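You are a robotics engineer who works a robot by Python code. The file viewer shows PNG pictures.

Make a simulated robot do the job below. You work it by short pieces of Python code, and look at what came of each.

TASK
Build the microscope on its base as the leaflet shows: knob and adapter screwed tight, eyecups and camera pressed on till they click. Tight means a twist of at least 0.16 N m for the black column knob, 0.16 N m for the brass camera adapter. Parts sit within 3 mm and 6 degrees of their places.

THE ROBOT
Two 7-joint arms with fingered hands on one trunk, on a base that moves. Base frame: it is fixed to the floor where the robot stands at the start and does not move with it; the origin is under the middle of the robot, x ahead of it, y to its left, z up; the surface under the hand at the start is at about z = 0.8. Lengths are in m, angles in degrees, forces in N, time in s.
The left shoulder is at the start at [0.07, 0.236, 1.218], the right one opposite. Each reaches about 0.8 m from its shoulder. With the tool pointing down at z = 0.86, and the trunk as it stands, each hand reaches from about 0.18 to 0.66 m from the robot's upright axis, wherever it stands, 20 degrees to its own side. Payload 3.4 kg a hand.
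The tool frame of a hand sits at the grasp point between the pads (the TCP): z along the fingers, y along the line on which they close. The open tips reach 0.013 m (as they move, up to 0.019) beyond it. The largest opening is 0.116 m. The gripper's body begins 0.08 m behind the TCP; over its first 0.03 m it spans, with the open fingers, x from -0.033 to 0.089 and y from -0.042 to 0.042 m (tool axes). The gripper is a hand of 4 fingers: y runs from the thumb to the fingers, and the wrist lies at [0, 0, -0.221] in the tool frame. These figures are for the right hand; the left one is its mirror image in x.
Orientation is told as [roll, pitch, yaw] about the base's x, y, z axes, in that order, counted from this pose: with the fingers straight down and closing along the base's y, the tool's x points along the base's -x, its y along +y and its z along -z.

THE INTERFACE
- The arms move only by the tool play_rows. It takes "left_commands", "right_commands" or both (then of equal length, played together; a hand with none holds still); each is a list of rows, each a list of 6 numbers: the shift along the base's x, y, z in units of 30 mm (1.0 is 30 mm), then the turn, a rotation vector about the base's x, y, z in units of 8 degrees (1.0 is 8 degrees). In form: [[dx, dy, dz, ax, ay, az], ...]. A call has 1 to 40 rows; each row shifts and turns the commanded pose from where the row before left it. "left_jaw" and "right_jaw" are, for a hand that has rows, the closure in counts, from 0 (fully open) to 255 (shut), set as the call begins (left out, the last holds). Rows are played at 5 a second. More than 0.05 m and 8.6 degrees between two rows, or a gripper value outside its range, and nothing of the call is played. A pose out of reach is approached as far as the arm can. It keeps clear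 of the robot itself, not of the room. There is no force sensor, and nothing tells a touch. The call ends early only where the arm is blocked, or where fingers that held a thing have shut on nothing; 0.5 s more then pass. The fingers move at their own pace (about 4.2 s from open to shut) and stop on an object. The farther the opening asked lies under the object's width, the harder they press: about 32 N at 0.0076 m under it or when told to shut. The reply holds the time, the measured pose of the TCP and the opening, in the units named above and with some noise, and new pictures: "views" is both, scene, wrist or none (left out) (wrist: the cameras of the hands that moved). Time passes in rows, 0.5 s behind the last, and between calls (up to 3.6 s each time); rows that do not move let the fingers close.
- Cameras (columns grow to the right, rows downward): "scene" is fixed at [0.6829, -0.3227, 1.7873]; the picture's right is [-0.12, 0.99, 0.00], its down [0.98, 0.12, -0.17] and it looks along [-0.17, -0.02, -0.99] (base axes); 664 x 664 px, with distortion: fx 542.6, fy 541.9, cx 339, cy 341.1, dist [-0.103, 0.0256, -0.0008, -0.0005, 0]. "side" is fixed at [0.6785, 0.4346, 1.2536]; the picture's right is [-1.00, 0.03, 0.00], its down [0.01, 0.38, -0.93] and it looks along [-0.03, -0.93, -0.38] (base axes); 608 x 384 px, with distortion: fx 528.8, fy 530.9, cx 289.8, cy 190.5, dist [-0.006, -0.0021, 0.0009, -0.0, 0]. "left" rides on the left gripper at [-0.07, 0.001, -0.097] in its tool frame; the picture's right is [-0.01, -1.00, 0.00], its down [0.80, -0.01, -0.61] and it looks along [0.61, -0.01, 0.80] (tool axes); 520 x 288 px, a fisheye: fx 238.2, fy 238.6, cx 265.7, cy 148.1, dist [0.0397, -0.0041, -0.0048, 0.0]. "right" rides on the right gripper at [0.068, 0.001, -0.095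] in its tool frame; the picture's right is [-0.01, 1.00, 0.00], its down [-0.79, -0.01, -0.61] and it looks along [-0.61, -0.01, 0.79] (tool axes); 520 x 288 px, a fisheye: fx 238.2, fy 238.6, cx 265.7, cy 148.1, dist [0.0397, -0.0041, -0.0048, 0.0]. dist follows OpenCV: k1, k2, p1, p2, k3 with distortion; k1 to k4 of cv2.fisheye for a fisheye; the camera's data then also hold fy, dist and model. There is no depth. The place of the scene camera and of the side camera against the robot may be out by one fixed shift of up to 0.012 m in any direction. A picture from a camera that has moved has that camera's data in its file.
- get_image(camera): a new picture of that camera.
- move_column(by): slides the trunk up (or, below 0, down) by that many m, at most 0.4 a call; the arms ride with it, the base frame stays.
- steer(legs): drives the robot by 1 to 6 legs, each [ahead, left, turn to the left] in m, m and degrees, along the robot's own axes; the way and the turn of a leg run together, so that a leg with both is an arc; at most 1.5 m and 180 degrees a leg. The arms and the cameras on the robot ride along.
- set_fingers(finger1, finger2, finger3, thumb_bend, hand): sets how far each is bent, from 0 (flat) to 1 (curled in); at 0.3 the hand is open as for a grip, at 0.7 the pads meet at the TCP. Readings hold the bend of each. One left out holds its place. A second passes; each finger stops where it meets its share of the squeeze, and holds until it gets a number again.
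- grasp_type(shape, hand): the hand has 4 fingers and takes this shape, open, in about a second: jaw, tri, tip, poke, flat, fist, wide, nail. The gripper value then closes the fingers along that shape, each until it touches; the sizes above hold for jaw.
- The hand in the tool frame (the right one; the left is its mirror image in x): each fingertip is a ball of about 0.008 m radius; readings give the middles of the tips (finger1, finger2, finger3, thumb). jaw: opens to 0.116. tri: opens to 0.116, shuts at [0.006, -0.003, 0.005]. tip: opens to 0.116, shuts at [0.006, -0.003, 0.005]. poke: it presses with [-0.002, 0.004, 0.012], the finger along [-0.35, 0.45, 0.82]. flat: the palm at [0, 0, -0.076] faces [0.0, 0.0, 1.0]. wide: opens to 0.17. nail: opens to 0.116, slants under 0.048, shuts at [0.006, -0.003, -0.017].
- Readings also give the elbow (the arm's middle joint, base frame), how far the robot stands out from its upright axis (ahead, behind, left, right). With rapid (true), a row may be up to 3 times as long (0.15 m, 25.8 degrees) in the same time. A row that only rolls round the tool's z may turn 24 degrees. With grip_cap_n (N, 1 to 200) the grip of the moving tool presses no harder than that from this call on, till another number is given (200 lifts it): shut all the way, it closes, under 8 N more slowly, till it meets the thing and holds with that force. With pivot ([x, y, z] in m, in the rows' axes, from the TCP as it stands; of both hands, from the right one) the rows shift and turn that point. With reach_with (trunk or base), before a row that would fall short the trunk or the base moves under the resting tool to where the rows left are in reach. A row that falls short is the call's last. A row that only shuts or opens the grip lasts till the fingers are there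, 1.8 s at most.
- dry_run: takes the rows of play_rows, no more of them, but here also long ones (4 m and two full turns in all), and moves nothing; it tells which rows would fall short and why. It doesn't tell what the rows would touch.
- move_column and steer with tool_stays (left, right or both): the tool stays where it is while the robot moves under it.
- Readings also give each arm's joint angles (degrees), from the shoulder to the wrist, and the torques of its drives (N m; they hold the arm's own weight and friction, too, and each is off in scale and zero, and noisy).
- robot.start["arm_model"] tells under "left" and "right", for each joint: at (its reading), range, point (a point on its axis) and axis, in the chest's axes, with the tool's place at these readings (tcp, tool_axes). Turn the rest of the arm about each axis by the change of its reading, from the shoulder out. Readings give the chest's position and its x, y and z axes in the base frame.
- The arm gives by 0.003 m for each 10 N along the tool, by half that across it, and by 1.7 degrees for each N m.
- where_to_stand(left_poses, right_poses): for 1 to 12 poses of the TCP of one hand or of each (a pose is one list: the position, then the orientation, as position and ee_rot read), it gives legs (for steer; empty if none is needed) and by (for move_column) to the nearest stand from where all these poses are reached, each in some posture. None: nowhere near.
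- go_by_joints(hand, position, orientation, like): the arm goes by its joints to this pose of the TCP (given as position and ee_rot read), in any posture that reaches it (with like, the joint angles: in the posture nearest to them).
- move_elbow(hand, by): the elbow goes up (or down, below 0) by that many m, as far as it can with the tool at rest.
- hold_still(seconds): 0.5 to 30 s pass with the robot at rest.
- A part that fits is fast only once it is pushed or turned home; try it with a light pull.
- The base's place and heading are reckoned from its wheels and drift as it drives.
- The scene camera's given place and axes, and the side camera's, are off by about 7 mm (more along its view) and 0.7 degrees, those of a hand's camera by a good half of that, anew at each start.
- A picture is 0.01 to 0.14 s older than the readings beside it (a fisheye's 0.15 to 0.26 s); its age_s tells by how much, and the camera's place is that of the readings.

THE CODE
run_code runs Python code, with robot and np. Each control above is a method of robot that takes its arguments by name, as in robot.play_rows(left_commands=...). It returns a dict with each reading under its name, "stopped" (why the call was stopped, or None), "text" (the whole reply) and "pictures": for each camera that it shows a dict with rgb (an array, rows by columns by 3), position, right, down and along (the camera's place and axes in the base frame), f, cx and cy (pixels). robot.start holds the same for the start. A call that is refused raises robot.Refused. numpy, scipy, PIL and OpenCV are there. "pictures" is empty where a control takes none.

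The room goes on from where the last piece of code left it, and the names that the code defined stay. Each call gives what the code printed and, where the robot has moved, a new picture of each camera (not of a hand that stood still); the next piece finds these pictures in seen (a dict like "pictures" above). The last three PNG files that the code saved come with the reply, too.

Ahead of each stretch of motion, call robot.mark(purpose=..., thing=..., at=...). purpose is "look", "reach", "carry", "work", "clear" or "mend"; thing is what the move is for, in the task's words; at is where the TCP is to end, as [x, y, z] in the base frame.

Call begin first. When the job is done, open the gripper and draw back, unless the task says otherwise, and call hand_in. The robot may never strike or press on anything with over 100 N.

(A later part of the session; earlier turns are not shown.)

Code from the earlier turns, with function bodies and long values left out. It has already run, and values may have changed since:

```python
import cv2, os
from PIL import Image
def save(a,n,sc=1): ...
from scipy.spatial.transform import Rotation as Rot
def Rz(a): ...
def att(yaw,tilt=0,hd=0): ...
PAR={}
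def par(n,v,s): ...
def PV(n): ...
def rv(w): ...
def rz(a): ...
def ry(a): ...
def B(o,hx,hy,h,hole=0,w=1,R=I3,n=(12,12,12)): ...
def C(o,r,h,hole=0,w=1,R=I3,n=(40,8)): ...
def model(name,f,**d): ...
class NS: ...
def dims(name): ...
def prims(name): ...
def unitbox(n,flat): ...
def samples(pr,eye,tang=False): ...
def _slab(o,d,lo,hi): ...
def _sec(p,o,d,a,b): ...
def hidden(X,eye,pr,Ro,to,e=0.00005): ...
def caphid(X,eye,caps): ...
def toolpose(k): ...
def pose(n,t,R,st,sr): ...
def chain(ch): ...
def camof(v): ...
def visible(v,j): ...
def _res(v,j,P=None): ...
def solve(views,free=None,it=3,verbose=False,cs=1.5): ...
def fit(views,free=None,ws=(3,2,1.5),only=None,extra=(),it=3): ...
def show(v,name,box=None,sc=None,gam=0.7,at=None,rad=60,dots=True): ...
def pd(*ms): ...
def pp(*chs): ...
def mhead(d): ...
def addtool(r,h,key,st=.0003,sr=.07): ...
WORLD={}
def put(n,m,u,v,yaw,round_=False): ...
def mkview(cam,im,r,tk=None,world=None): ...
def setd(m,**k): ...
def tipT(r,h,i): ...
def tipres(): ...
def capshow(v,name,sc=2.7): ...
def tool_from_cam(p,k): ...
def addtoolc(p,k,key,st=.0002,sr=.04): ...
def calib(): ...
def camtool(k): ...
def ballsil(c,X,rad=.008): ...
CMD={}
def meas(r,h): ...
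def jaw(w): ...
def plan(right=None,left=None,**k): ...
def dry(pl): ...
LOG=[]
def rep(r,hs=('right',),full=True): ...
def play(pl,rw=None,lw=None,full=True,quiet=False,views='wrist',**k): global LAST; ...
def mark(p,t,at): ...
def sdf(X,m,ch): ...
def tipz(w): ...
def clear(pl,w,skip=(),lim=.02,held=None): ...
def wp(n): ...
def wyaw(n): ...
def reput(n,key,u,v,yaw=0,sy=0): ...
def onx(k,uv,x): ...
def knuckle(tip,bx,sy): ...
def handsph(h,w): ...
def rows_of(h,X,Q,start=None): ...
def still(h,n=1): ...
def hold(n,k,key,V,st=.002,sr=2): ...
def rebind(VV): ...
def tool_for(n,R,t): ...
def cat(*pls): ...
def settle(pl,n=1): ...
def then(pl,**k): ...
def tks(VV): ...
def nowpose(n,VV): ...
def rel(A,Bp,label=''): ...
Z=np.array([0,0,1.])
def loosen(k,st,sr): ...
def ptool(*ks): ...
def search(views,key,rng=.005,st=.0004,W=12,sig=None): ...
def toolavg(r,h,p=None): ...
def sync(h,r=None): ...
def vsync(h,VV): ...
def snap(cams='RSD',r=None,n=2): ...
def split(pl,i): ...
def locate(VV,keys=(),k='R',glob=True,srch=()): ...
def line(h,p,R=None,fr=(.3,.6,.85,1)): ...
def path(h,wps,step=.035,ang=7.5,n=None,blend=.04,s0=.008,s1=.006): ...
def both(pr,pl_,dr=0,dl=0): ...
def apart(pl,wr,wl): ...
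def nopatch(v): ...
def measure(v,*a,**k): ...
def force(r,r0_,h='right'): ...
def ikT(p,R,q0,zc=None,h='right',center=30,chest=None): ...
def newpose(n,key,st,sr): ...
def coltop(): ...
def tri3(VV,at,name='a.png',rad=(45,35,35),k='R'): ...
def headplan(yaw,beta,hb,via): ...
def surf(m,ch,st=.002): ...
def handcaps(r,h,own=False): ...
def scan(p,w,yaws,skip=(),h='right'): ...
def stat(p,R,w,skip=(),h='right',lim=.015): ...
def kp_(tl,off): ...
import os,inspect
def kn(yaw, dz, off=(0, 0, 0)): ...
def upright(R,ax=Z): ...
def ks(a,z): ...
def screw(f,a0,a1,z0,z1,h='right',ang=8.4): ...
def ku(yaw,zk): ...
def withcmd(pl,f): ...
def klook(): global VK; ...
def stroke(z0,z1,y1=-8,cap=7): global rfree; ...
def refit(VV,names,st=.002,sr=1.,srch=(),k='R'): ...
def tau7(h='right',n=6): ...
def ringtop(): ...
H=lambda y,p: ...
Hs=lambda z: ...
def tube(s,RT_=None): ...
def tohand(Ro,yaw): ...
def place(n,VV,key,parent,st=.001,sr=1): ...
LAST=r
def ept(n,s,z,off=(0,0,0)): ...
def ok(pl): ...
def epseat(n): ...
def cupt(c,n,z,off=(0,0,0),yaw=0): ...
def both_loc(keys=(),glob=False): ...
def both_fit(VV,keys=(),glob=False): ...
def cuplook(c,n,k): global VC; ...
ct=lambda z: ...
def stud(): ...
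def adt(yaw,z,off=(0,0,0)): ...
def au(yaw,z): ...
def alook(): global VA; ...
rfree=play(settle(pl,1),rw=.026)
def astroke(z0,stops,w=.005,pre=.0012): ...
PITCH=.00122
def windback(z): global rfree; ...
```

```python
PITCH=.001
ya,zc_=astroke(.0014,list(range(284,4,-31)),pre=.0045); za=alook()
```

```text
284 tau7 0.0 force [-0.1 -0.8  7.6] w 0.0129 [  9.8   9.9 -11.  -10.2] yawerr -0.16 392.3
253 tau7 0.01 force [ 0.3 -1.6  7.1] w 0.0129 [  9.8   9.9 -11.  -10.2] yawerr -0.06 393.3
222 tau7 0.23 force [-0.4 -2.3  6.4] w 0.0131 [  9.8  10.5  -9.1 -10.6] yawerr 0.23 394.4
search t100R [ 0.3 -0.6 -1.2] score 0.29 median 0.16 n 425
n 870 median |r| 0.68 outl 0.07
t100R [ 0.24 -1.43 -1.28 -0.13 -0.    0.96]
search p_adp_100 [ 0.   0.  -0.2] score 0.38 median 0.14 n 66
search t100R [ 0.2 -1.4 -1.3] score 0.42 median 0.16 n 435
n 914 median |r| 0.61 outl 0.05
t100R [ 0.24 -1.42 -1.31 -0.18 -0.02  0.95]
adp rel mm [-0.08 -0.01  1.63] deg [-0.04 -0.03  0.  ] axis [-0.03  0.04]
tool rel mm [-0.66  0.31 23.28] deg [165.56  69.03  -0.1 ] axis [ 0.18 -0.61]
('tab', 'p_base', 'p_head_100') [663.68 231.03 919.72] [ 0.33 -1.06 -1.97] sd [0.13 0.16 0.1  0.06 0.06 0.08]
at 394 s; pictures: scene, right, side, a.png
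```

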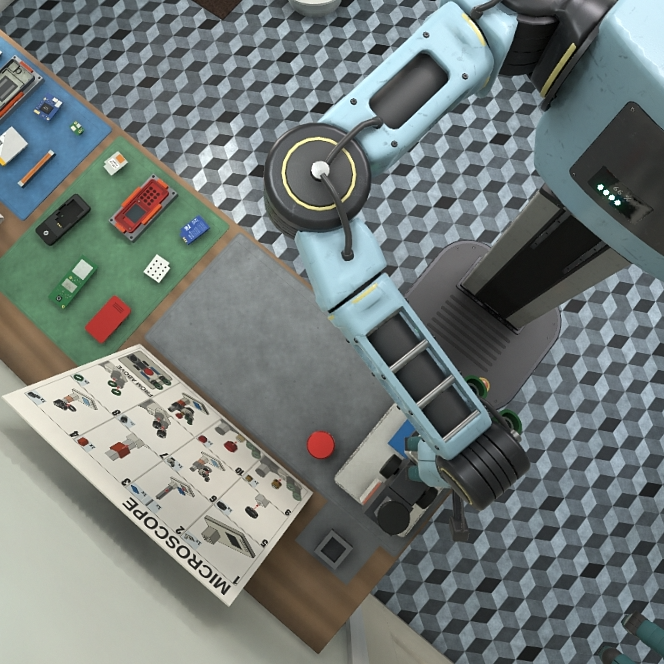

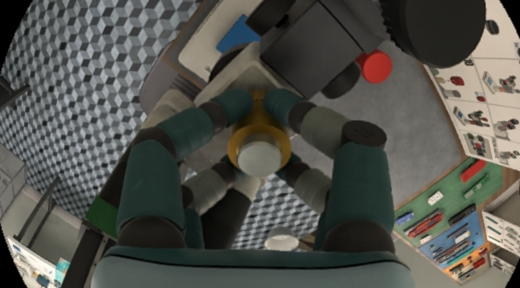

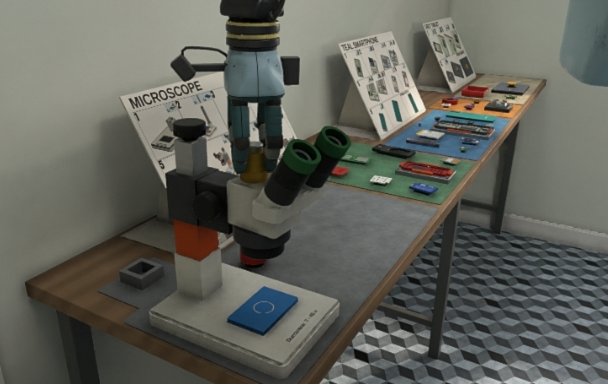

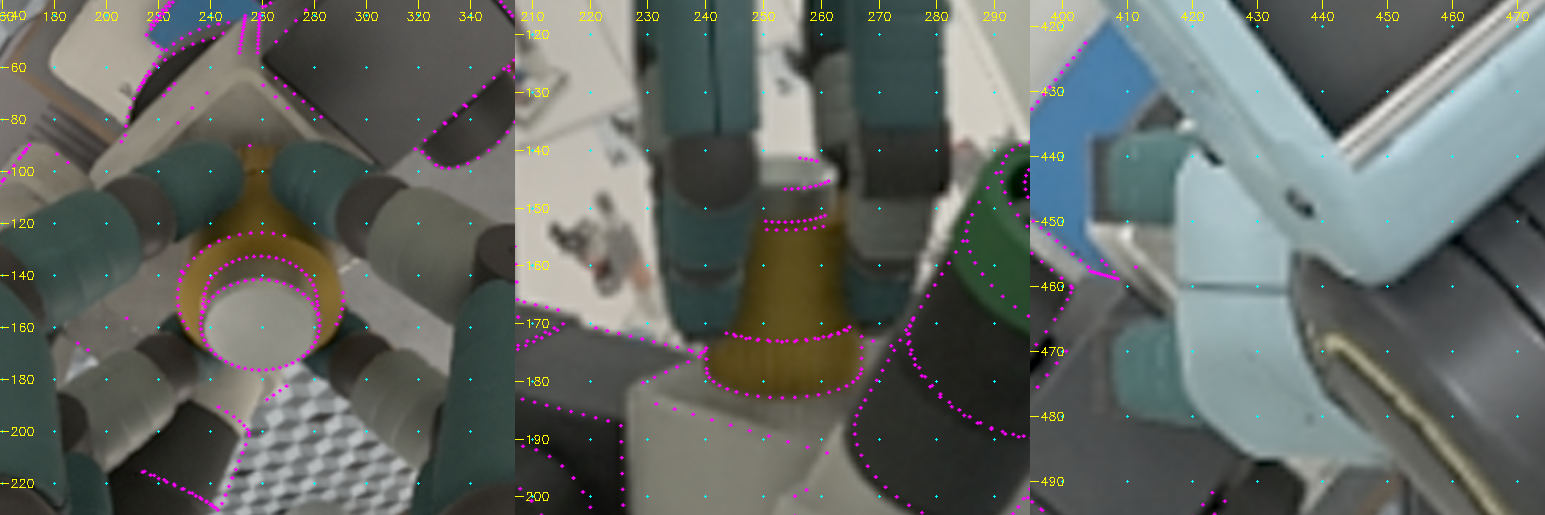

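```python
def headfit(VV,yaws=np.arange(-7,3.1,1.),k='R'):
    key=WORLD['head'][1][-1]; loosen(key,.001,.5); PAR[key]['s'][5]=np.radians(4); vs=list(VV.values()); best=None; tk=vs[0]['tk'][k]; t0=PV(tk).copy()
    for y in yaws:
        PV(key)[:]=PAR[key]['m']; PV(key)[5]=np.radians(y); sc=0
        for v in vs:
            measure(v,1.5,only=['head','ep','cup'])
            for j in v['meas']:
                if v['objs'][j][0] in ('head','ep','cup') and v['cam']!=k: sc+=np.exp(-.5*(_res(v,j)[0]*v['meas'][j][3]/.6)**2).sum()
        if best is None or sc>best[0]: best=(sc,y)
        print(y,round(sc),end='; ')
    PV(key)[:]=PAR[key]['m']; PV(key)[5]=np.radians(best[1])
    ks_=refit(VV,['car','ep1','ep2'],.0005,.7,k=k); locate(VV,ks_+[key,WORLD['adp'][1][-1]],k=k,glob=False); locate(VV,ks_+[key,WORLD['adp'][1][-1]],k=k,glob=False)
    pp(WORLD['head'][1],WORLD['car'][1],WORLD['base'][1]); rel(chain(WORLD['head'][1]),ringtop(),'head in ring'); rel(chain(WORLD['adp'][1]),stud(),'adp')
headfit(VA); show(VA['R'],'a.png'); show(VA['D'],'b.png',box=(160,110,360,280)); print(LAST['right_joint torques'],[l[0]['right_joint torques'][6] for l in LOG[-16:]])
```

```text
-7.0 196; -6.0 224; -5.0 260; -4.0 352; -3.0 289; -2.0 199; -1.0 189; 0.0 161; 1.0 150; 2.0 148; 3.0 140; search t100R [ 0.2 -1.4 -1.3] score 0.45 median 0.17 n 432
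n 1244 median |r| 0.34 outl 0.02
t100R [ 0.12 -1.4  -1.16 -0.19 -0.06  1.07]
search t100R [ 0.1 -1.4 -1.2] score 0.47 median 0.17 n 433
n 1510 median |r| 0.32 outl 0.01
t100R [-0.02 -0.95 -1.07 -0.26 -0.12  0.9 ]
search t100R [-0.  -0.9 -1.1] score 0.46 median 0.17 n 445
n 1514 median |r| 0.32 outl 0.01
t100R [-0.02 -0.93 -1.05 -0.23 -0.11  0.9 ]
('tab', 'p_base', 'p_head_100') [663.11 230.72 920.7 ] [-0.24 -1.07 -4.24] sd [0.15 0.19 0.09 0.08 0.07 0.07]
('tab', 'p_base', 'p_car_100') [772.39 233.06 942.1 ] [-0.05 -1.    1.17] sd [0.06 0.1  0.07 0.09 0.06 0.06]
('tab', 'p_base') [772.51 232.84 802.83] [-0.    0.    1.06] sd [0.17 0.16 0.   0.   0.   0.04]
head in ring rel mm [ -0.22  -0.07 -38.87] deg [-0.19 -0.08 -5.4 ] axis [-0.07  0.19]
adp rel mm [ 0.06 -0.07  0.81] deg [0.01 0.07 0.  ] axis [ 0.07 -0.01]
[10.31, -0.38, 4.87, -0.42, 0.19, -0.45, 0.23] [-0.04, 0.02, -0.02, 0.05, 0.04, -0.04, 0.01, 0.03, 0.01, 0.03, 0.02, 0.05, -0.06, 0.0, 0.01, 0.23]
at 394 s; pictures: a.png, b.png
```

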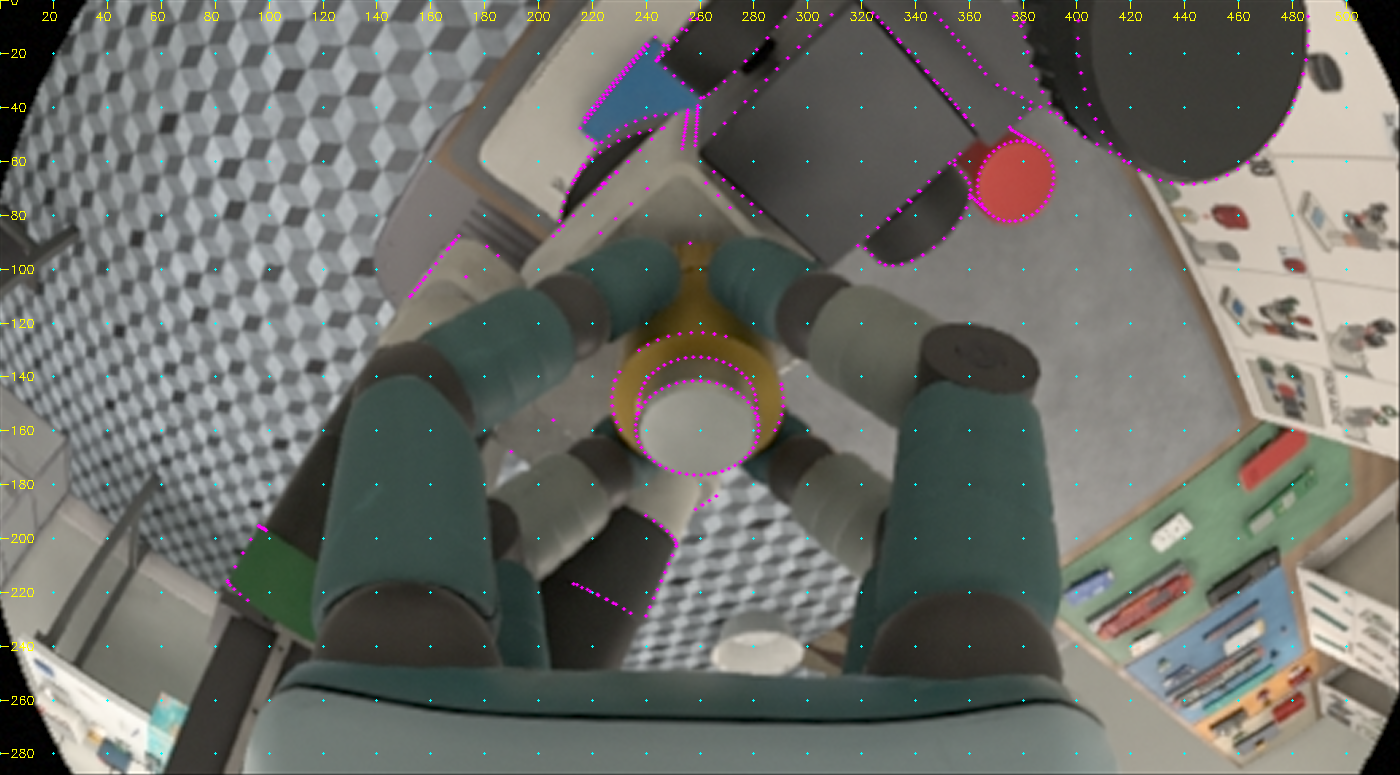

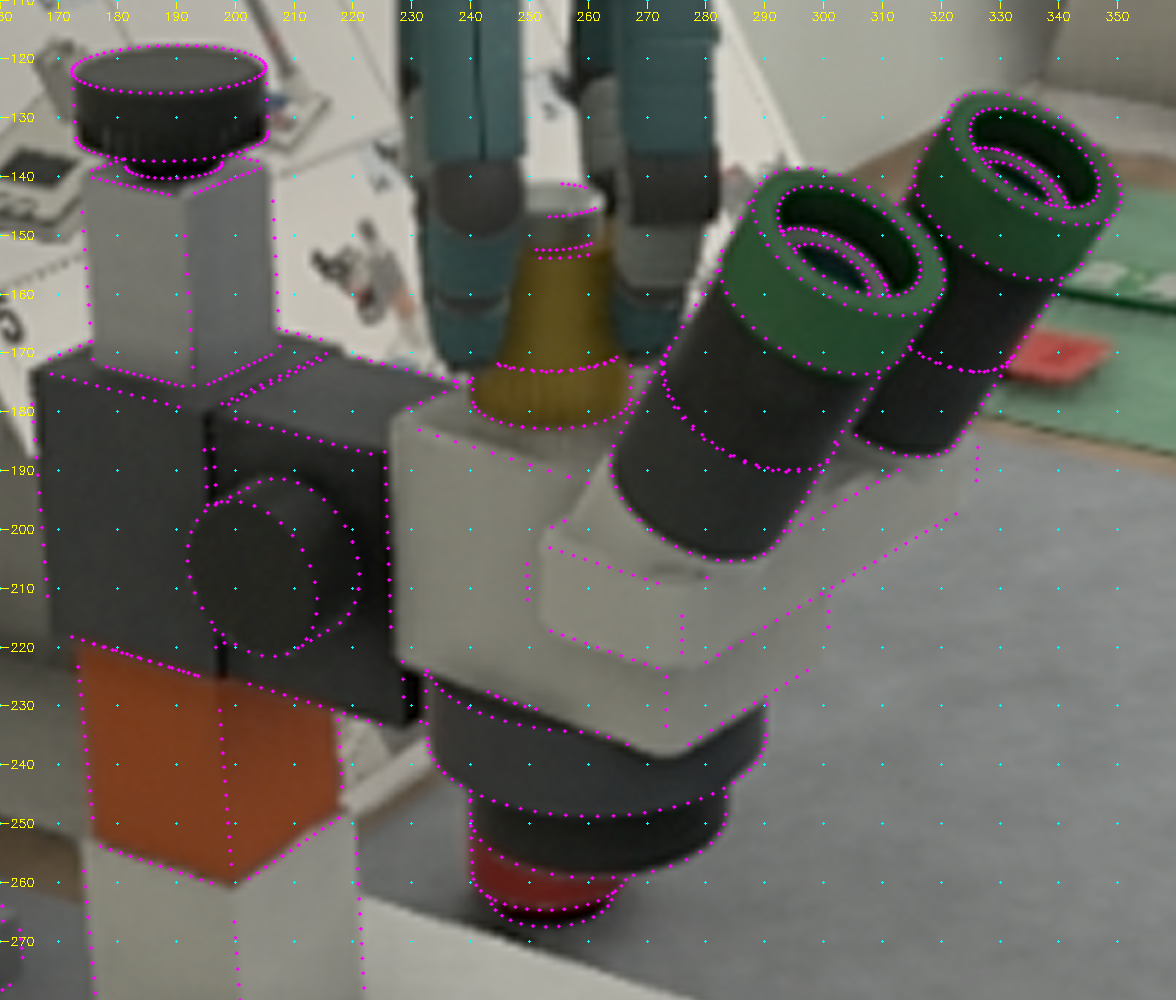

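```python
r=play(settle(screw(au,ya,ya-6,zc_,zc_,ang=3),1)); ya-=6; print('force',force(r,rfree))
VA=snap('RSD'); loosen(VA['R']['tk']['R'],.0015,.4); ks_=refit(VA,['head','car','ep1','ep2'],.0007,1.); locate(VA,ks_,glob=False)
pp(WORLD['head'][1],WORLD['car'][1]); rel(chain(WORLD['head'][1]),ringtop(),'head in ring'); tri3(VA,stud()[1]+Z*.025,rad=(100,60,40))
```

```text
right t=395.6 cmd [ 673.2  230.8 1037.9] err [-0.7  0.8  1.2] rot [ 0.12 -0.33  0.43] w=13.1 | cam err [-1.11  1.79  0.47] [ 0.08 -0.25  0.41] 
   q [89.7, 13.2, -103.0, 91.0, -92.0, 76.8, -46.4] tau [10.58, -0.64, 4.77, -1.11, -0.17, -0.57, 0.22] elbow [ 0.5857 -0.0544  1.331 ] chest [0.2355 0.2078 1.3388]
   tips [[19.8, 9.8, 3.0], [-19.2, 9.4, 2.4], [-19.2, -9.1, 2.5], [18.9, -10.9, 3.2]] [0.7, 0.69, 0.7, 0.66]
force [-2.2 -2.6  7.3]
search t101R [-0.  -1.2 -0.3] score 0.46 median 0.17 n 421
n 1446 median |r| 0.36 outl 0.01
t101R [ 0.04 -1.34 -0.46 -0.04 -0.1  -0.01]
search t101R [ 0.  -1.3 -0.5] score 0.47 median 0.17 n 417
n 1444 median |r| 0.36 outl 0.01
t101R [ 0.04 -1.33 -0.47 -0.06 -0.11 -0.01]
('tab', 'p_base', 'p_head_101') [663.25 230.6  920.69] [-0.31 -1.13 -4.23] sd [0.14 0.19 0.08 0.08 0.06 0.06]
('tab', 'p_base', 'p_car_101') [772.48 233.05 942.1 ] [-0.07 -1.06  1.21] sd [0.08 0.09 0.07 0.08 0.06 0.06]
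head in ring rel mm [ -0.19  -0.11 -38.75] deg [-0.23 -0.07 -5.43] axis [-0.06  0.24]
at 396 s; pictures: scene, right, side, a.png
```

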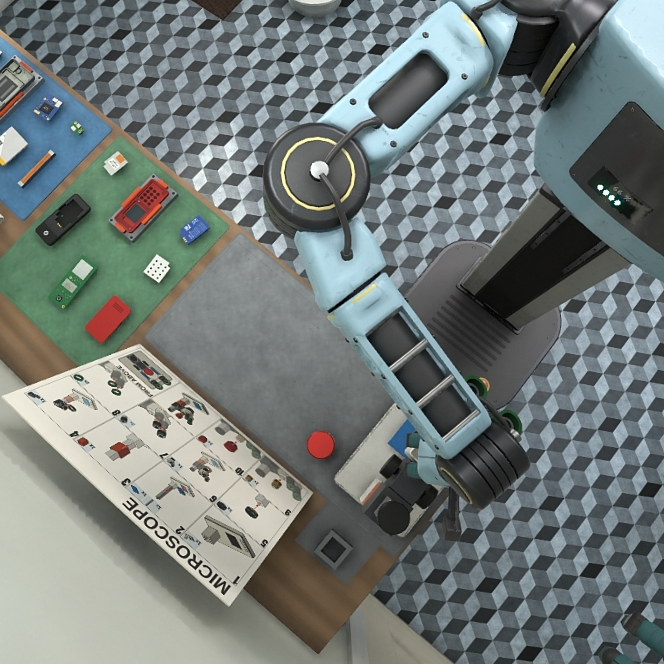

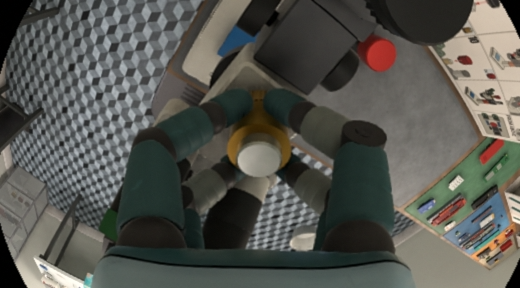

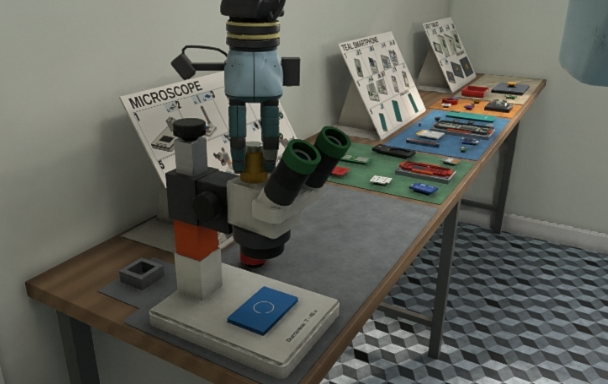

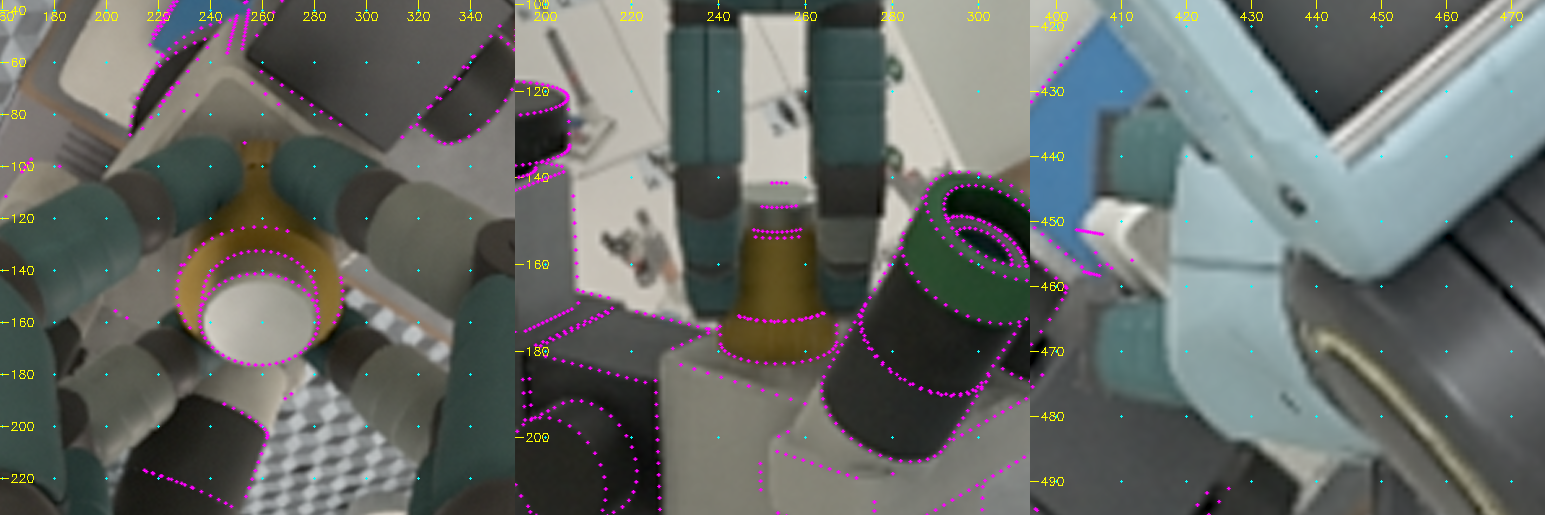

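```python
fs=sorted(os.listdir('pics'),key=lambda f:os.path.getmtime('pics/'+f)); print(len(fs),fs[-10:])
for l,c in LOG[-14:]:
    print(l['t'],l['right_joint torques'][6],np.round(np.degrees(Rot.from_matrix(meas(l,'right')[1]@c['right'][1].T).as_rotvec())[2],2),l['right_joint angles'][6],l['right_width'])
free7=[l['right_joint torques'][6] for l,c in LOG[-70:] if l['right_width']>.0255 and l['right_width']<.045]; print(np.mean(free7),np.std(free7),len(free7))
```

```text
2332 ['453_scene.json', '085_scene.json', '300_side.png', '445_scene.png', '344_right.json', '835_right.png', '297_side.png', '503_side.png', '439_right.json', '238_right.png']
362.0 0.05 0.44 -0.4 0.0091
364.0 0.04 0.24 164.0 0.0091
368.1 -0.04 0.04 -163.0 0.027
372.3 0.01 -0.35 50.2 0.0111
373.9 0.03 -0.16 164.5 0.0111
378.7 0.01 0.05 -162.5 0.0257
382.2 0.03 -0.37 -19.4 0.0074
383.5 0.02 -0.16 75.0 0.0074
384.9 0.05 -0.27 164.3 0.0084
389.7 -0.06 -0.16 -162.7 0.0265
392.3 0.0 -0.16 -114.3 0.0129
393.3 0.01 -0.06 -83.1 0.0129
394.4 0.23 0.23 -52.5 0.0131
395.6 0.22 0.43 -46.4 0.0131
-0.025294117647058828 0.029329296146630376 17
at 396 s; pictures: none, as the robot has not moved
```

```python
import json,re
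L_=sorted([(int(f.split('_')[0]),f) for f in fs if f.endswith('.png')]); print([f for i,f in L_[-26:]]); print(open('pics/'+L_[-1][1][:-4]+'.json').read()[:600])
```

```text
['860_scene.png', '860_side.png', '861_right.png', '862_right.png', '863_right.png', '864_right.png', '865_right.png', '866_scene.png', '867_scene.png', '868_side.png', '869_side.png', '870_left.png', '870_right.png', '870_scene.png', '870_side.png', '871_right.png', '872_right.png', '873_right.png', '874_scene.png', '875_scene.png', '876_side.png', '877_side.png', '878_left.png', '878_right.png', '878_scene.png', '878_side.png']
{"position": [0.6785, 0.4346, 1.2536], "right": [-0.9996, 0.0286, 0.0], "down": [0.0108, 0.3759, -0.9266], "along": [-0.0265, -0.9262, -0.3761], "f": 528.8, "cx": 289.8, "cy": 190.5, "fy": 530.9, "dist": [-0.006, -0.0021, 0.0009, -0.0, 0], "model": "radial", "age_s": 0.028}
at 396 s; pictures: none, as the robot has not moved
```

```python
ld=lambda ids,c:np.mean([np.array(Image.open('pics/%03d_%s.png'%(i,c)).convert('RGB'),float) for i in ids],0)
sa,sb=ld((868,869,870),'side'),ld((876,877,878),'side'); ra,rb=ld((864,865,870),'right'),ld((872,873,878),'right')
def enh(a,box,sc):
    c=a[box[1]:box[3],box[0]:box[2]]; g=c[...,0]+c[...,1]; g=g-cv2.GaussianBlur(g,(0,0),2.0); g=np.clip(128+g*9,0,255).astype(np.uint8); return cv2.resize(g,None,fx=sc,fy=sc,interpolation=cv2.INTER_CUBIC)
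Image.fromarray(np.hstack([np.vstack([enh(x,(236,168,272,186),20) for x in (sa,sb)]),np.vstack([enh(x,(241,86,277,104),20) for x in (ra,rb)])])).save('a.png')
print(np.round((sa[176:181,243:265,:2].sum(2)).mean(0))); print(np.round((sb[176:181,243:265,:2].sum(2)).mean(0)))
print(np.round((ra[91:96,252:266,:2].sum(2)).mean(0))); print(np.round((rb[91:96,252:266,:2].sum(2)).mean(0)))
```

```text
[ 89.  92.  92.  95.  94.  96.  96.  95. 104.  96.  98. 102.  99. 102. 104. 102. 103.  98.  95.  90.  88.  91.]
[ 96.  98.  99. 100. 101. 104. 103. 102. 102. 107. 101. 100. 100.  98.  99. 104. 100. 100. 101. 106. 102. 101.]
[ 84.  89. 100. 106. 108. 105. 106. 103.  99.  95.  97.  96.  86.  76.]
[ 87.  93. 102. 107. 108. 111. 112. 107. 101. 102. 108. 107.  90.  75.]
at 396 s; pictures: a.png
```

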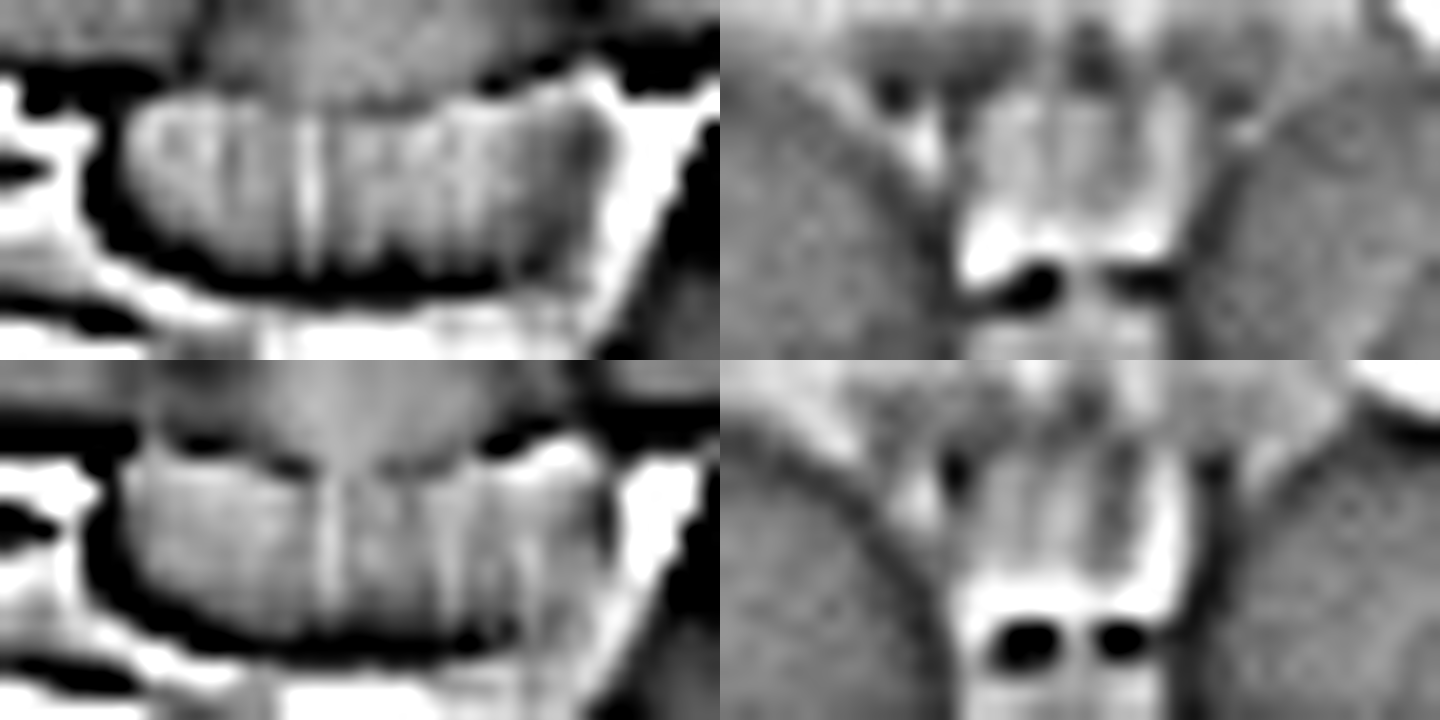

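```python
r=play(settle(screw(au,ya,ya-10,zc_,zc_+.001,ang=5),1)); ya-=10; zc_+=.001; print('force',force(r,rfree))
VA=snap('RSD'); loosen(VA['R']['tk']['R'],.0015,.4); ks_=refit(VA,['head','car','ep1','ep2'],.0007,1.); locate(VA,ks_,glob=False)
pp(WORLD['head'][1],WORLD['car'][1]); rel(chain(WORLD['head'][1]),ringtop(),'head in ring'); tri3(VA,stud()[1]+Z*.025,rad=(100,60,40))
```

```text
right t=396.6 cmd [ 673.2  230.8 1038.9] err [-1.2  0.9  0.2] rot [-0.11 -0.51  1.23] w=11.7 | cam err [-1.61  1.77  0.49] [-0.21 -0.32  1.23] 
   q [89.6, 13.1, -102.9, 91.2, -92.3, 77.1, -36.9] tau [11.8, -0.18, 5.12, -1.42, 0.31, -0.28, 0.76] elbow [ 0.5857 -0.0544  1.331 ] chest [0.2365 0.2075 1.3386]
   tips [[19.8, 9.8, 3.0], [-19.2, 9.4, 2.4], [-18.7, -7.8, 3.3], [18.9, -10.9, 3.2]] [0.7, 0.69, 0.71, 0.66]
force [-0.3 -1.4  4. ]
search t102R [ 0.3 -1.2 -0.9] score 0.42 median 0.18 n 387
n 1420 median |r| 0.31 outl 0.01
t102R [ 0.23 -1.24 -1.2   0.06 -0.06  0.19]
search t102R [ 0.2 -1.2 -1.2] score 0.48 median 0.18 n 395
n 1424 median |r| 0.31 outl 0.01
t102R [ 0.23 -1.23 -1.22  0.06 -0.08  0.19]
('tab', 'p_base', 'p_head_102') [663.5  231.15 920.67] [-0.2  -1.17 -4.42] sd [0.14 0.18 0.08 0.08 0.05 0.06]
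('tab', 'p_base', 'p_car_102') [772.46 232.97 942.05] [-0.04 -0.98  0.93] sd [0.07 0.1  0.07 0.08 0.06 0.06]
head in ring rel mm [  0.11  -0.03 -38.88] deg [-0.15 -0.2  -5.35] axis [-0.19  0.16]
at 397 s; pictures: scene, right, side, a.png
```

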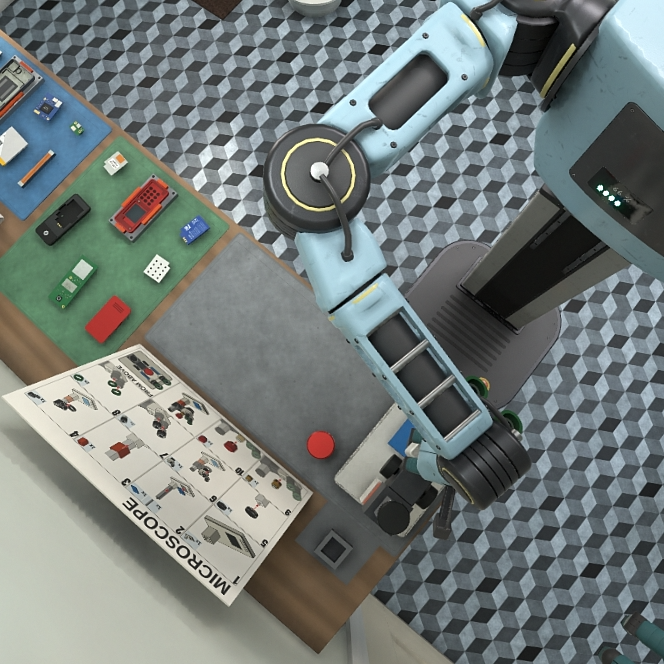

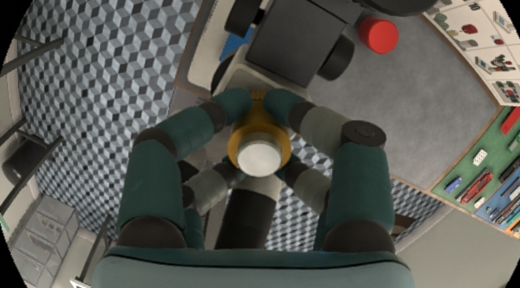

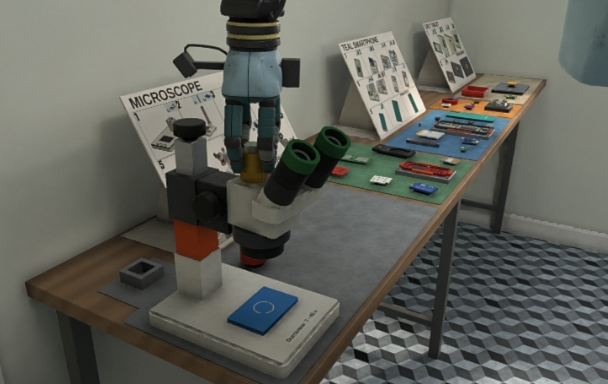

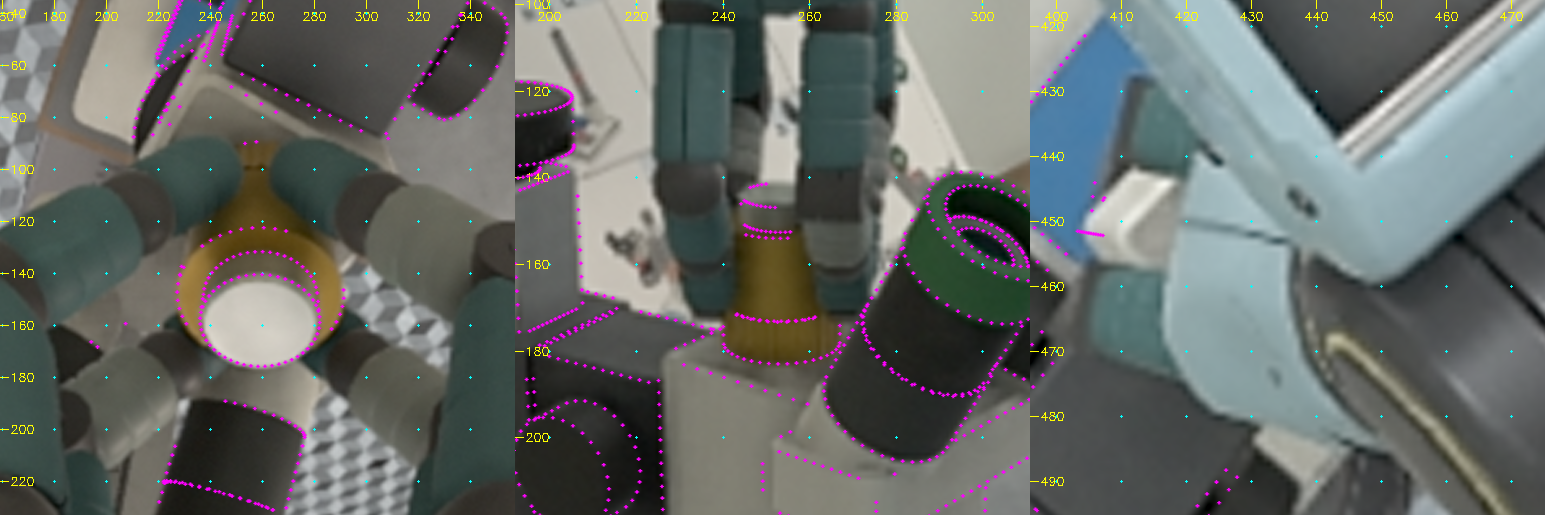

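```python
p0,R0=CMD['right']; Rh,th=chain(WORLD['head'][1]); Rsq=Rz(wyaw('base')-wyaw('head'))@Rh
pg=th+Rsq@np.array([.009,0,.087]); Rg_=Rsq@att(180)
pl=line('right',p0+Z*.002,Rz(1.2)@R0,fr=(.4,.7,.9,1))
pl=withcmd(pl,lambda:line('right',pg+Z*.032,Rg_,fr=(.08,.25,.5,.75,.92,1)))
pl=withcmd(pl,lambda:line('right',pg,Rg_,fr=(.08,.25,.5,.75,.92,1)))
clear(pl,.076); a,b=split(pl,10); clear(a,.03); print(ok(pl))
```

```text
right clear: ['car-tip 15.6mm@16.0', 'ep2-tip 3.9mm@1.5', 'head-tip -0.3mm@0.0']
right clear: ['ep2-mid 19.0mm@0.0', 'adp-tip 3.9mm@10.0', 'head-tip 11.3mm@10.0']
True
at 397 s; pictures: scene, side
```

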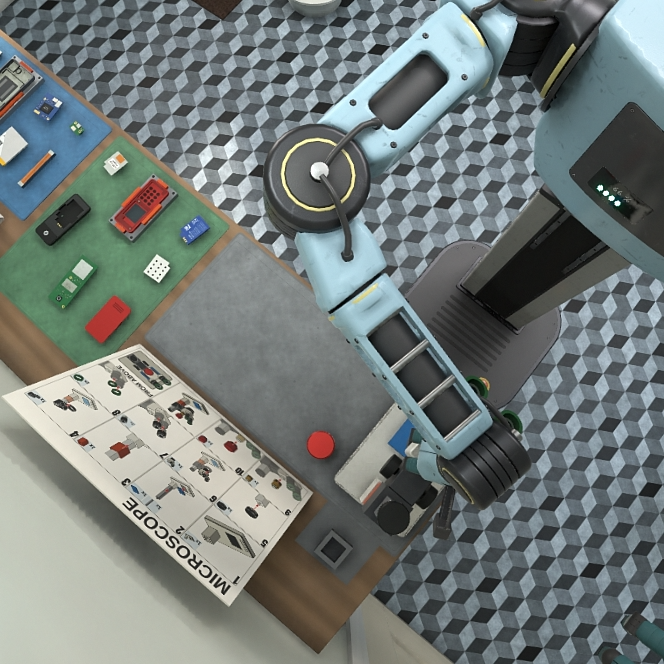

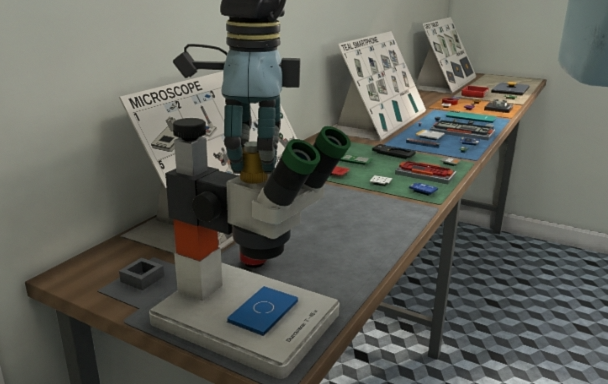

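```python
clear(a,.05)
mark('mend','head',pg)
r=play(a,rw=.05,full=False)
V103=snap('RSD'); loosen(V103['R']['tk']['R'],.0015,.4); ks_=refit(V103,['head','car'],.0007,1.); locate(V103,ks_,glob=False); pp(WORLD['head'][1],WORLD['car'][1]); vsync('right',V103)
Rh,th=chain(WORLD['head'][1]); Rsq=Rz(wyaw('base')-wyaw('head'))@Rh; Rmid=Rz((wyaw('base')-wyaw('head'))*.4)@Rh
b=line('right',th+Rmid@np.array([.009,0,.087]),Rmid@att(180),fr=(.03,.1,.22,.42,.68,.9,1)); clear(b,.072); clear(split(b,4)[0],.06)
```

```text
right clear: ['ep2-tip 12.8mm@0.0', 'adp-tip 12.3mm@10.0', 'head-tip 7.9mm@0.0']
right t=399.2 cmd [ 670.7  231.4 1039.8] err [ 0.6  0.6 -1.3] rot [-0.28 -0.42 -0.17] w=50.0 | cam err [-0.61  2.   -0.45] [-0.31 -0.37  0.01] 
search t103R [ 0.6 -0.  -1.8] score 0.35 median 0.12 n 397
n 1326 median |r| 0.31 outl 0.01
t103R [ 0.28 -0.57 -2.31  0.01 -0.15  0.47]
search t103R [ 0.3 -0.6 -2.3] score 0.37 median 0.12 n 397
n 1331 median |r| 0.32 outl 0.01
t103R [ 0.26 -0.57 -2.33  0.01 -0.15  0.48]
('tab', 'p_base', 'p_head_103') [663.47 230.48 920.71] [-0.11 -1.12 -3.84] sd [0.12 0.15 0.08 0.05 0.04 0.05]
('tab', 'p_base', 'p_car_103') [772.33 233.29 942.06] [ 0.13 -0.84  1.42] sd [0.09 0.11 0.08 0.1  0.07 0.08]
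vsync [ 0.27  0.74 -3.22] [-0.29 -0.55  0.4 ]
right clear: ['car-tip 13.0mm@7.0', 'ep2-tip 19.7mm@0.0', 'head-tip 4.0mm@5.0']
right clear: ['car-tip 15.5mm@4.0', 'ep2-mid 18.9mm@4.0', 'adp-tip 15.2mm@2.2', 'head-tip 0.8mm@4.0']
at 399 s; pictures: scene, right, side
```

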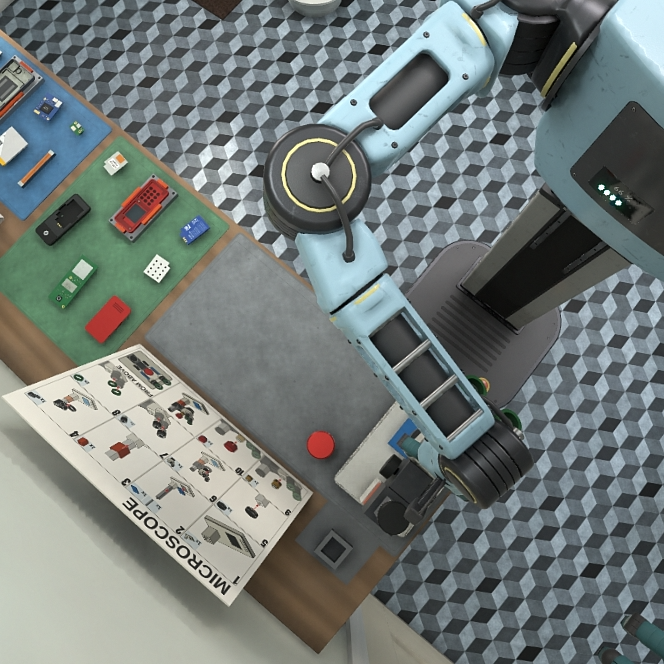

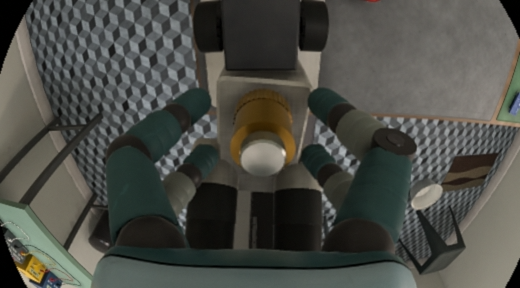

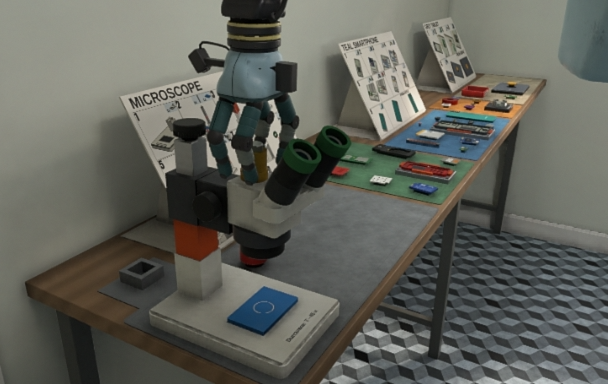

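```python
hq=lambda a:(th+Rz(a)@Rh@np.array([.009,0,.085]),Rz(a)@Rh@att(180))
b=line('right',*hq(0),fr=(.02,.06,.14,.28,.48,.72,.92,1)); clear(b,.072)
r=play(b,rw=.072,full=False); rfree=r
r=play(still('right',1),rw=.047,grip_cap_n=18); print(force(r,rfree))
da=wyaw('base')-wyaw('head')+.3
r=play(settle(line('right',hq(da)[0]-Z*.0008,hq(da)[1],fr=(.25,.65,1)),2)); print(force(r,rfree))
V104=snap('RSD'); loosen(V104['R']['tk']['R'],.0015,.4); refit(V104,['head'],.0007,1.); headfit(V104,np.arange(0,7.1,1.)); tri3(V104,stud()[1]+Z*.005,rad=(100,70,60))
```

```text
right clear: ['car-tip 10.6mm@8.0', 'knob-cam 19.8mm@8.0', 'ep2-tip 19.7mm@0.0', 'adp-prox 20.0mm@8.0', 'head-tip 4.9mm@5.5']
right t=401.3 cmd [ 670.8  230.  1005.9] err [0.1 2.1 1.4] rot [ 0.23  0.01 -0.45] w=71.4 | cam err [-1.    2.49  1.61] [ 0.21 -0.01 -0.39] 
right t=402.1 cmd [ 670.8  230.  1005.9] err [0.1 1.8 1.1] rot [ 0.23  0.01 -0.45] w=52.1 | cam err [-1.03  2.19  1.34] [ 0.2   0.01 -0.34] 
   q [86.4, 12.6, -105.4, 89.8, -94.9, 73.5, -5.5] tau [12.98, -0.88, 6.35, -0.62, -0.03, -0.04, -0.01] elbow [ 0.5816 -0.0552  1.3161] chest [0.2373 0.2073 1.3391]
   tips [[19.0, 33.5, 5.5], [-18.7, 34.2, 5.0], [-18.4, -33.9, 4.9], [18.9, -33.6, 4.7]] [0.52, 0.52, 0.52, 0.51]
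[ 0.1  0.  -1.7]
right t=403.2 cmd [ 670.8  230.7 1005.1] err [-0.9  1.2  1.2] rot [ 0.03  0.23 -0.86] w=52.2 | cam err [-1.21  1.75  2.92] [ 0.04  0.36 -0.83] 
   q [86.4, 12.4, -105.4, 89.5, -94.6, 73.6, -10.4] tau [13.2, -0.89, 6.03, -0.02, 0.01, 0.18, -0.16] elbow [ 0.5816 -0.0552  1.3161] chest [0.2376 0.2079 1.3391]
   tips [[19.0, 33.5, 5.5], [-18.7, 34.2, 5.0], [-18.4, -33.9, 4.9], [18.9, -33.6, 4.7]] [0.52, 0.52, 0.52, 0.52]
[ 0.7  0.9 -2.2]
search t104R [ 0.9 -1.8 -0.6] score 0.31 median 0.10 n 281
n 693 median |r| 0.76 outl 0.09
t104R [ 0.92 -1.95 -0.79 -0.42 -0.11  0.05]
0.0 182; 1.0 213; 2.0 253; 3.0 330; 4.0 486; 5.0 383; 6.0 268; 7.0 240; search t104R [ 0.3 -1.3 -1.1] score 0.32 median 0.12 n 286
n 1056 median |r| 0.3 outl 0.01
t104R [ 0.09 -1.   -1.33  0.03 -0.06  0.17]
search t104R [ 0.1 -1.  -1.3] score 0.39 median 0.12 n 284
n 1277 median |r| 0.28 outl 0.01
t104R [ 0.41 -0.97 -1.42 -0.03 -0.29  0.17]
search t104R [ 0.4 -1.  -1.4] score 0.42 median 0.12 n 284
n 1269 median |r| 0.28 outl 0.01
t104R [ 0.51 -0.91 -1.43  0.06 -0.32  0.11]
('tab', 'p_base', 'p_head_104') [663.82 230.52 920.3 ] [ 0.05 -0.98  0.65] sd [0.16 0.19 0.1  0.09 0.07 0.09]
('tab', 'p_base', 'p_car_104') [772.27 233.25 942.05] [ 0.16 -0.92  1.55] sd [0.09 0.11 0.08 0.11 0.08 0.08]
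('tab', 'p_base') [772.51 232.84 802.83] [-0.    0.    1.06] sd [0.17 0.16 0.   0.   0.   0.04]
head in ring rel mm [  0.62   0.15 -39.37] deg [-0.12 -0.05 -0.9 ] axis [-0.05  0.12]
adp rel mm [-0.13  0.01  1.4 ] deg [-0.01 -0.02  0.  ] axis [-0.02  0.01]
at 403 s; pictures: scene, right, side, a.png
```

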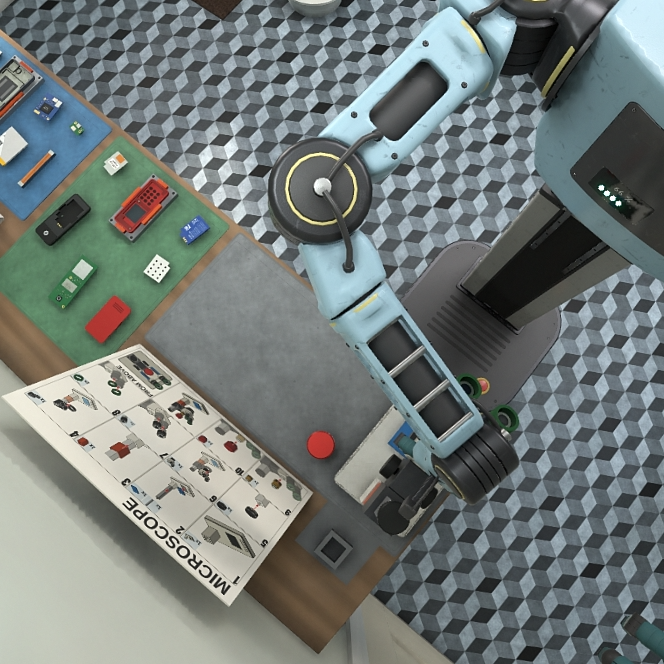

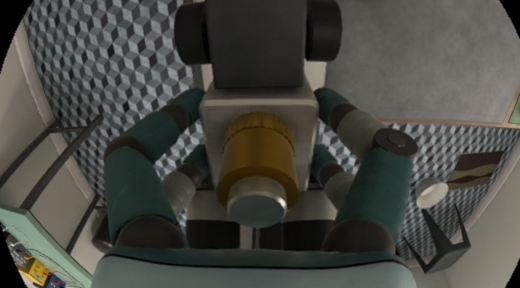

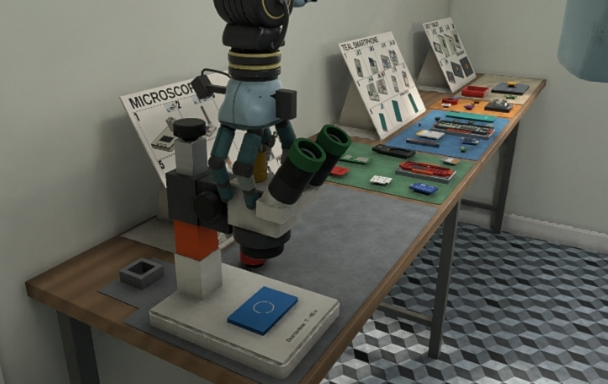

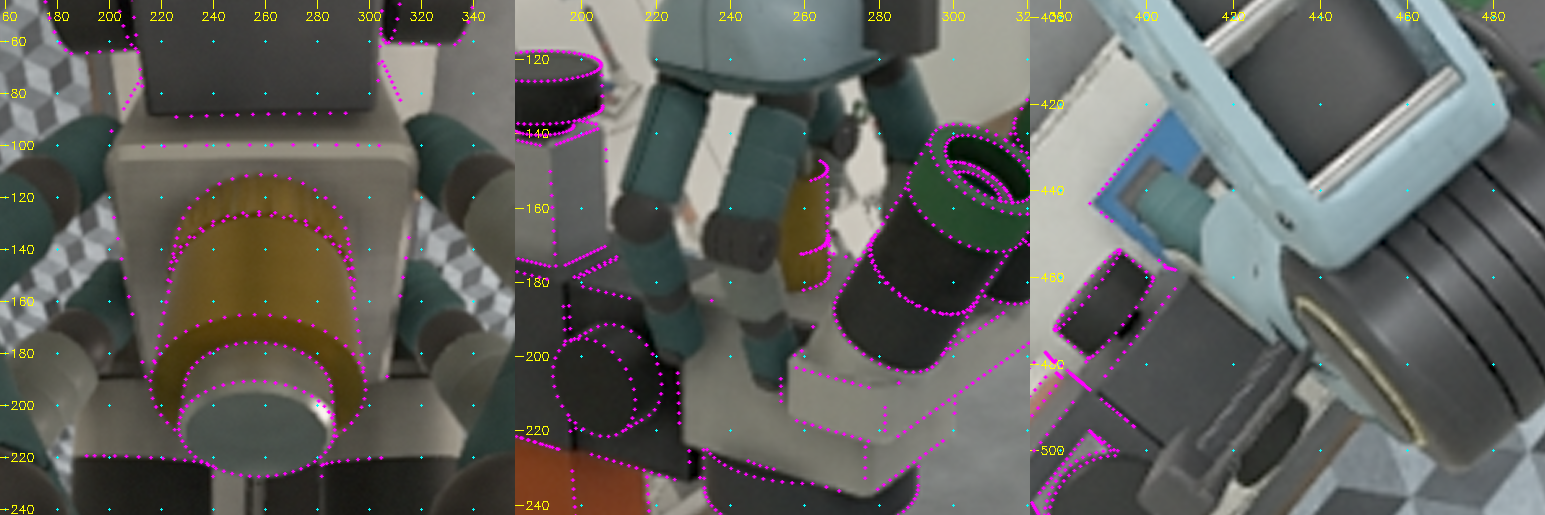

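```python
cm=wp('cam'); print(cm); scan(cm+Z*.034,.046,range(60,200,20),skip=('cam',))
p0,R0=CMD['right']
pl=line('right',p0+[0,0,.001],R0,fr=(.4,.7,1))
pl=then(pl,right=[(p0+[.001,0,.075],att(181)),((.685,.16,1.11),att(170)),((.73,.09,1.04),att(148)),(cm+[-.004,-.004,.125],att(132)),(cm+Z*.078,att(130))],step=.032,s0=.006,s1=.005)
pl=settle(pl,3); clear(pl,.072); print(ok(then(pl,right=[(cm+Z*.034,att(130))]))); print(ikT(cm+Z*.034,att(130),np.array(LAST['right_joint angles']))); print(np.round(pl['right'][0][8:14],3))
```

```text
[0.7715 0.1    0.8028]
60 ['base-tip 15']
80 []
100 []
120 ['base-tip 15']
140 ['base-tip 12']
160 ['base-tip 12']
180 ['base-tip 16']
right clear: ['car-tip 13.3mm@0.0', 'knob-cam 18.7mm@0.0', 'adp-prox 19.2mm@0.0', 'head-tip 4.6mm@0.0']
True
(array([  62.,   12.,  -99.,   46., -101.,   61.,    0.]), np.float64(0.0), 35, array([ 0.55, -0.05,  1.21]))
[[0.679 0.194 1.096]
 [0.686 0.167 1.101]
 [0.696 0.143 1.092]
 [0.709 0.123 1.073]
 [0.722 0.104 1.052]
 [0.733 0.094 1.027]]
at 403 s; pictures: scene, side
```

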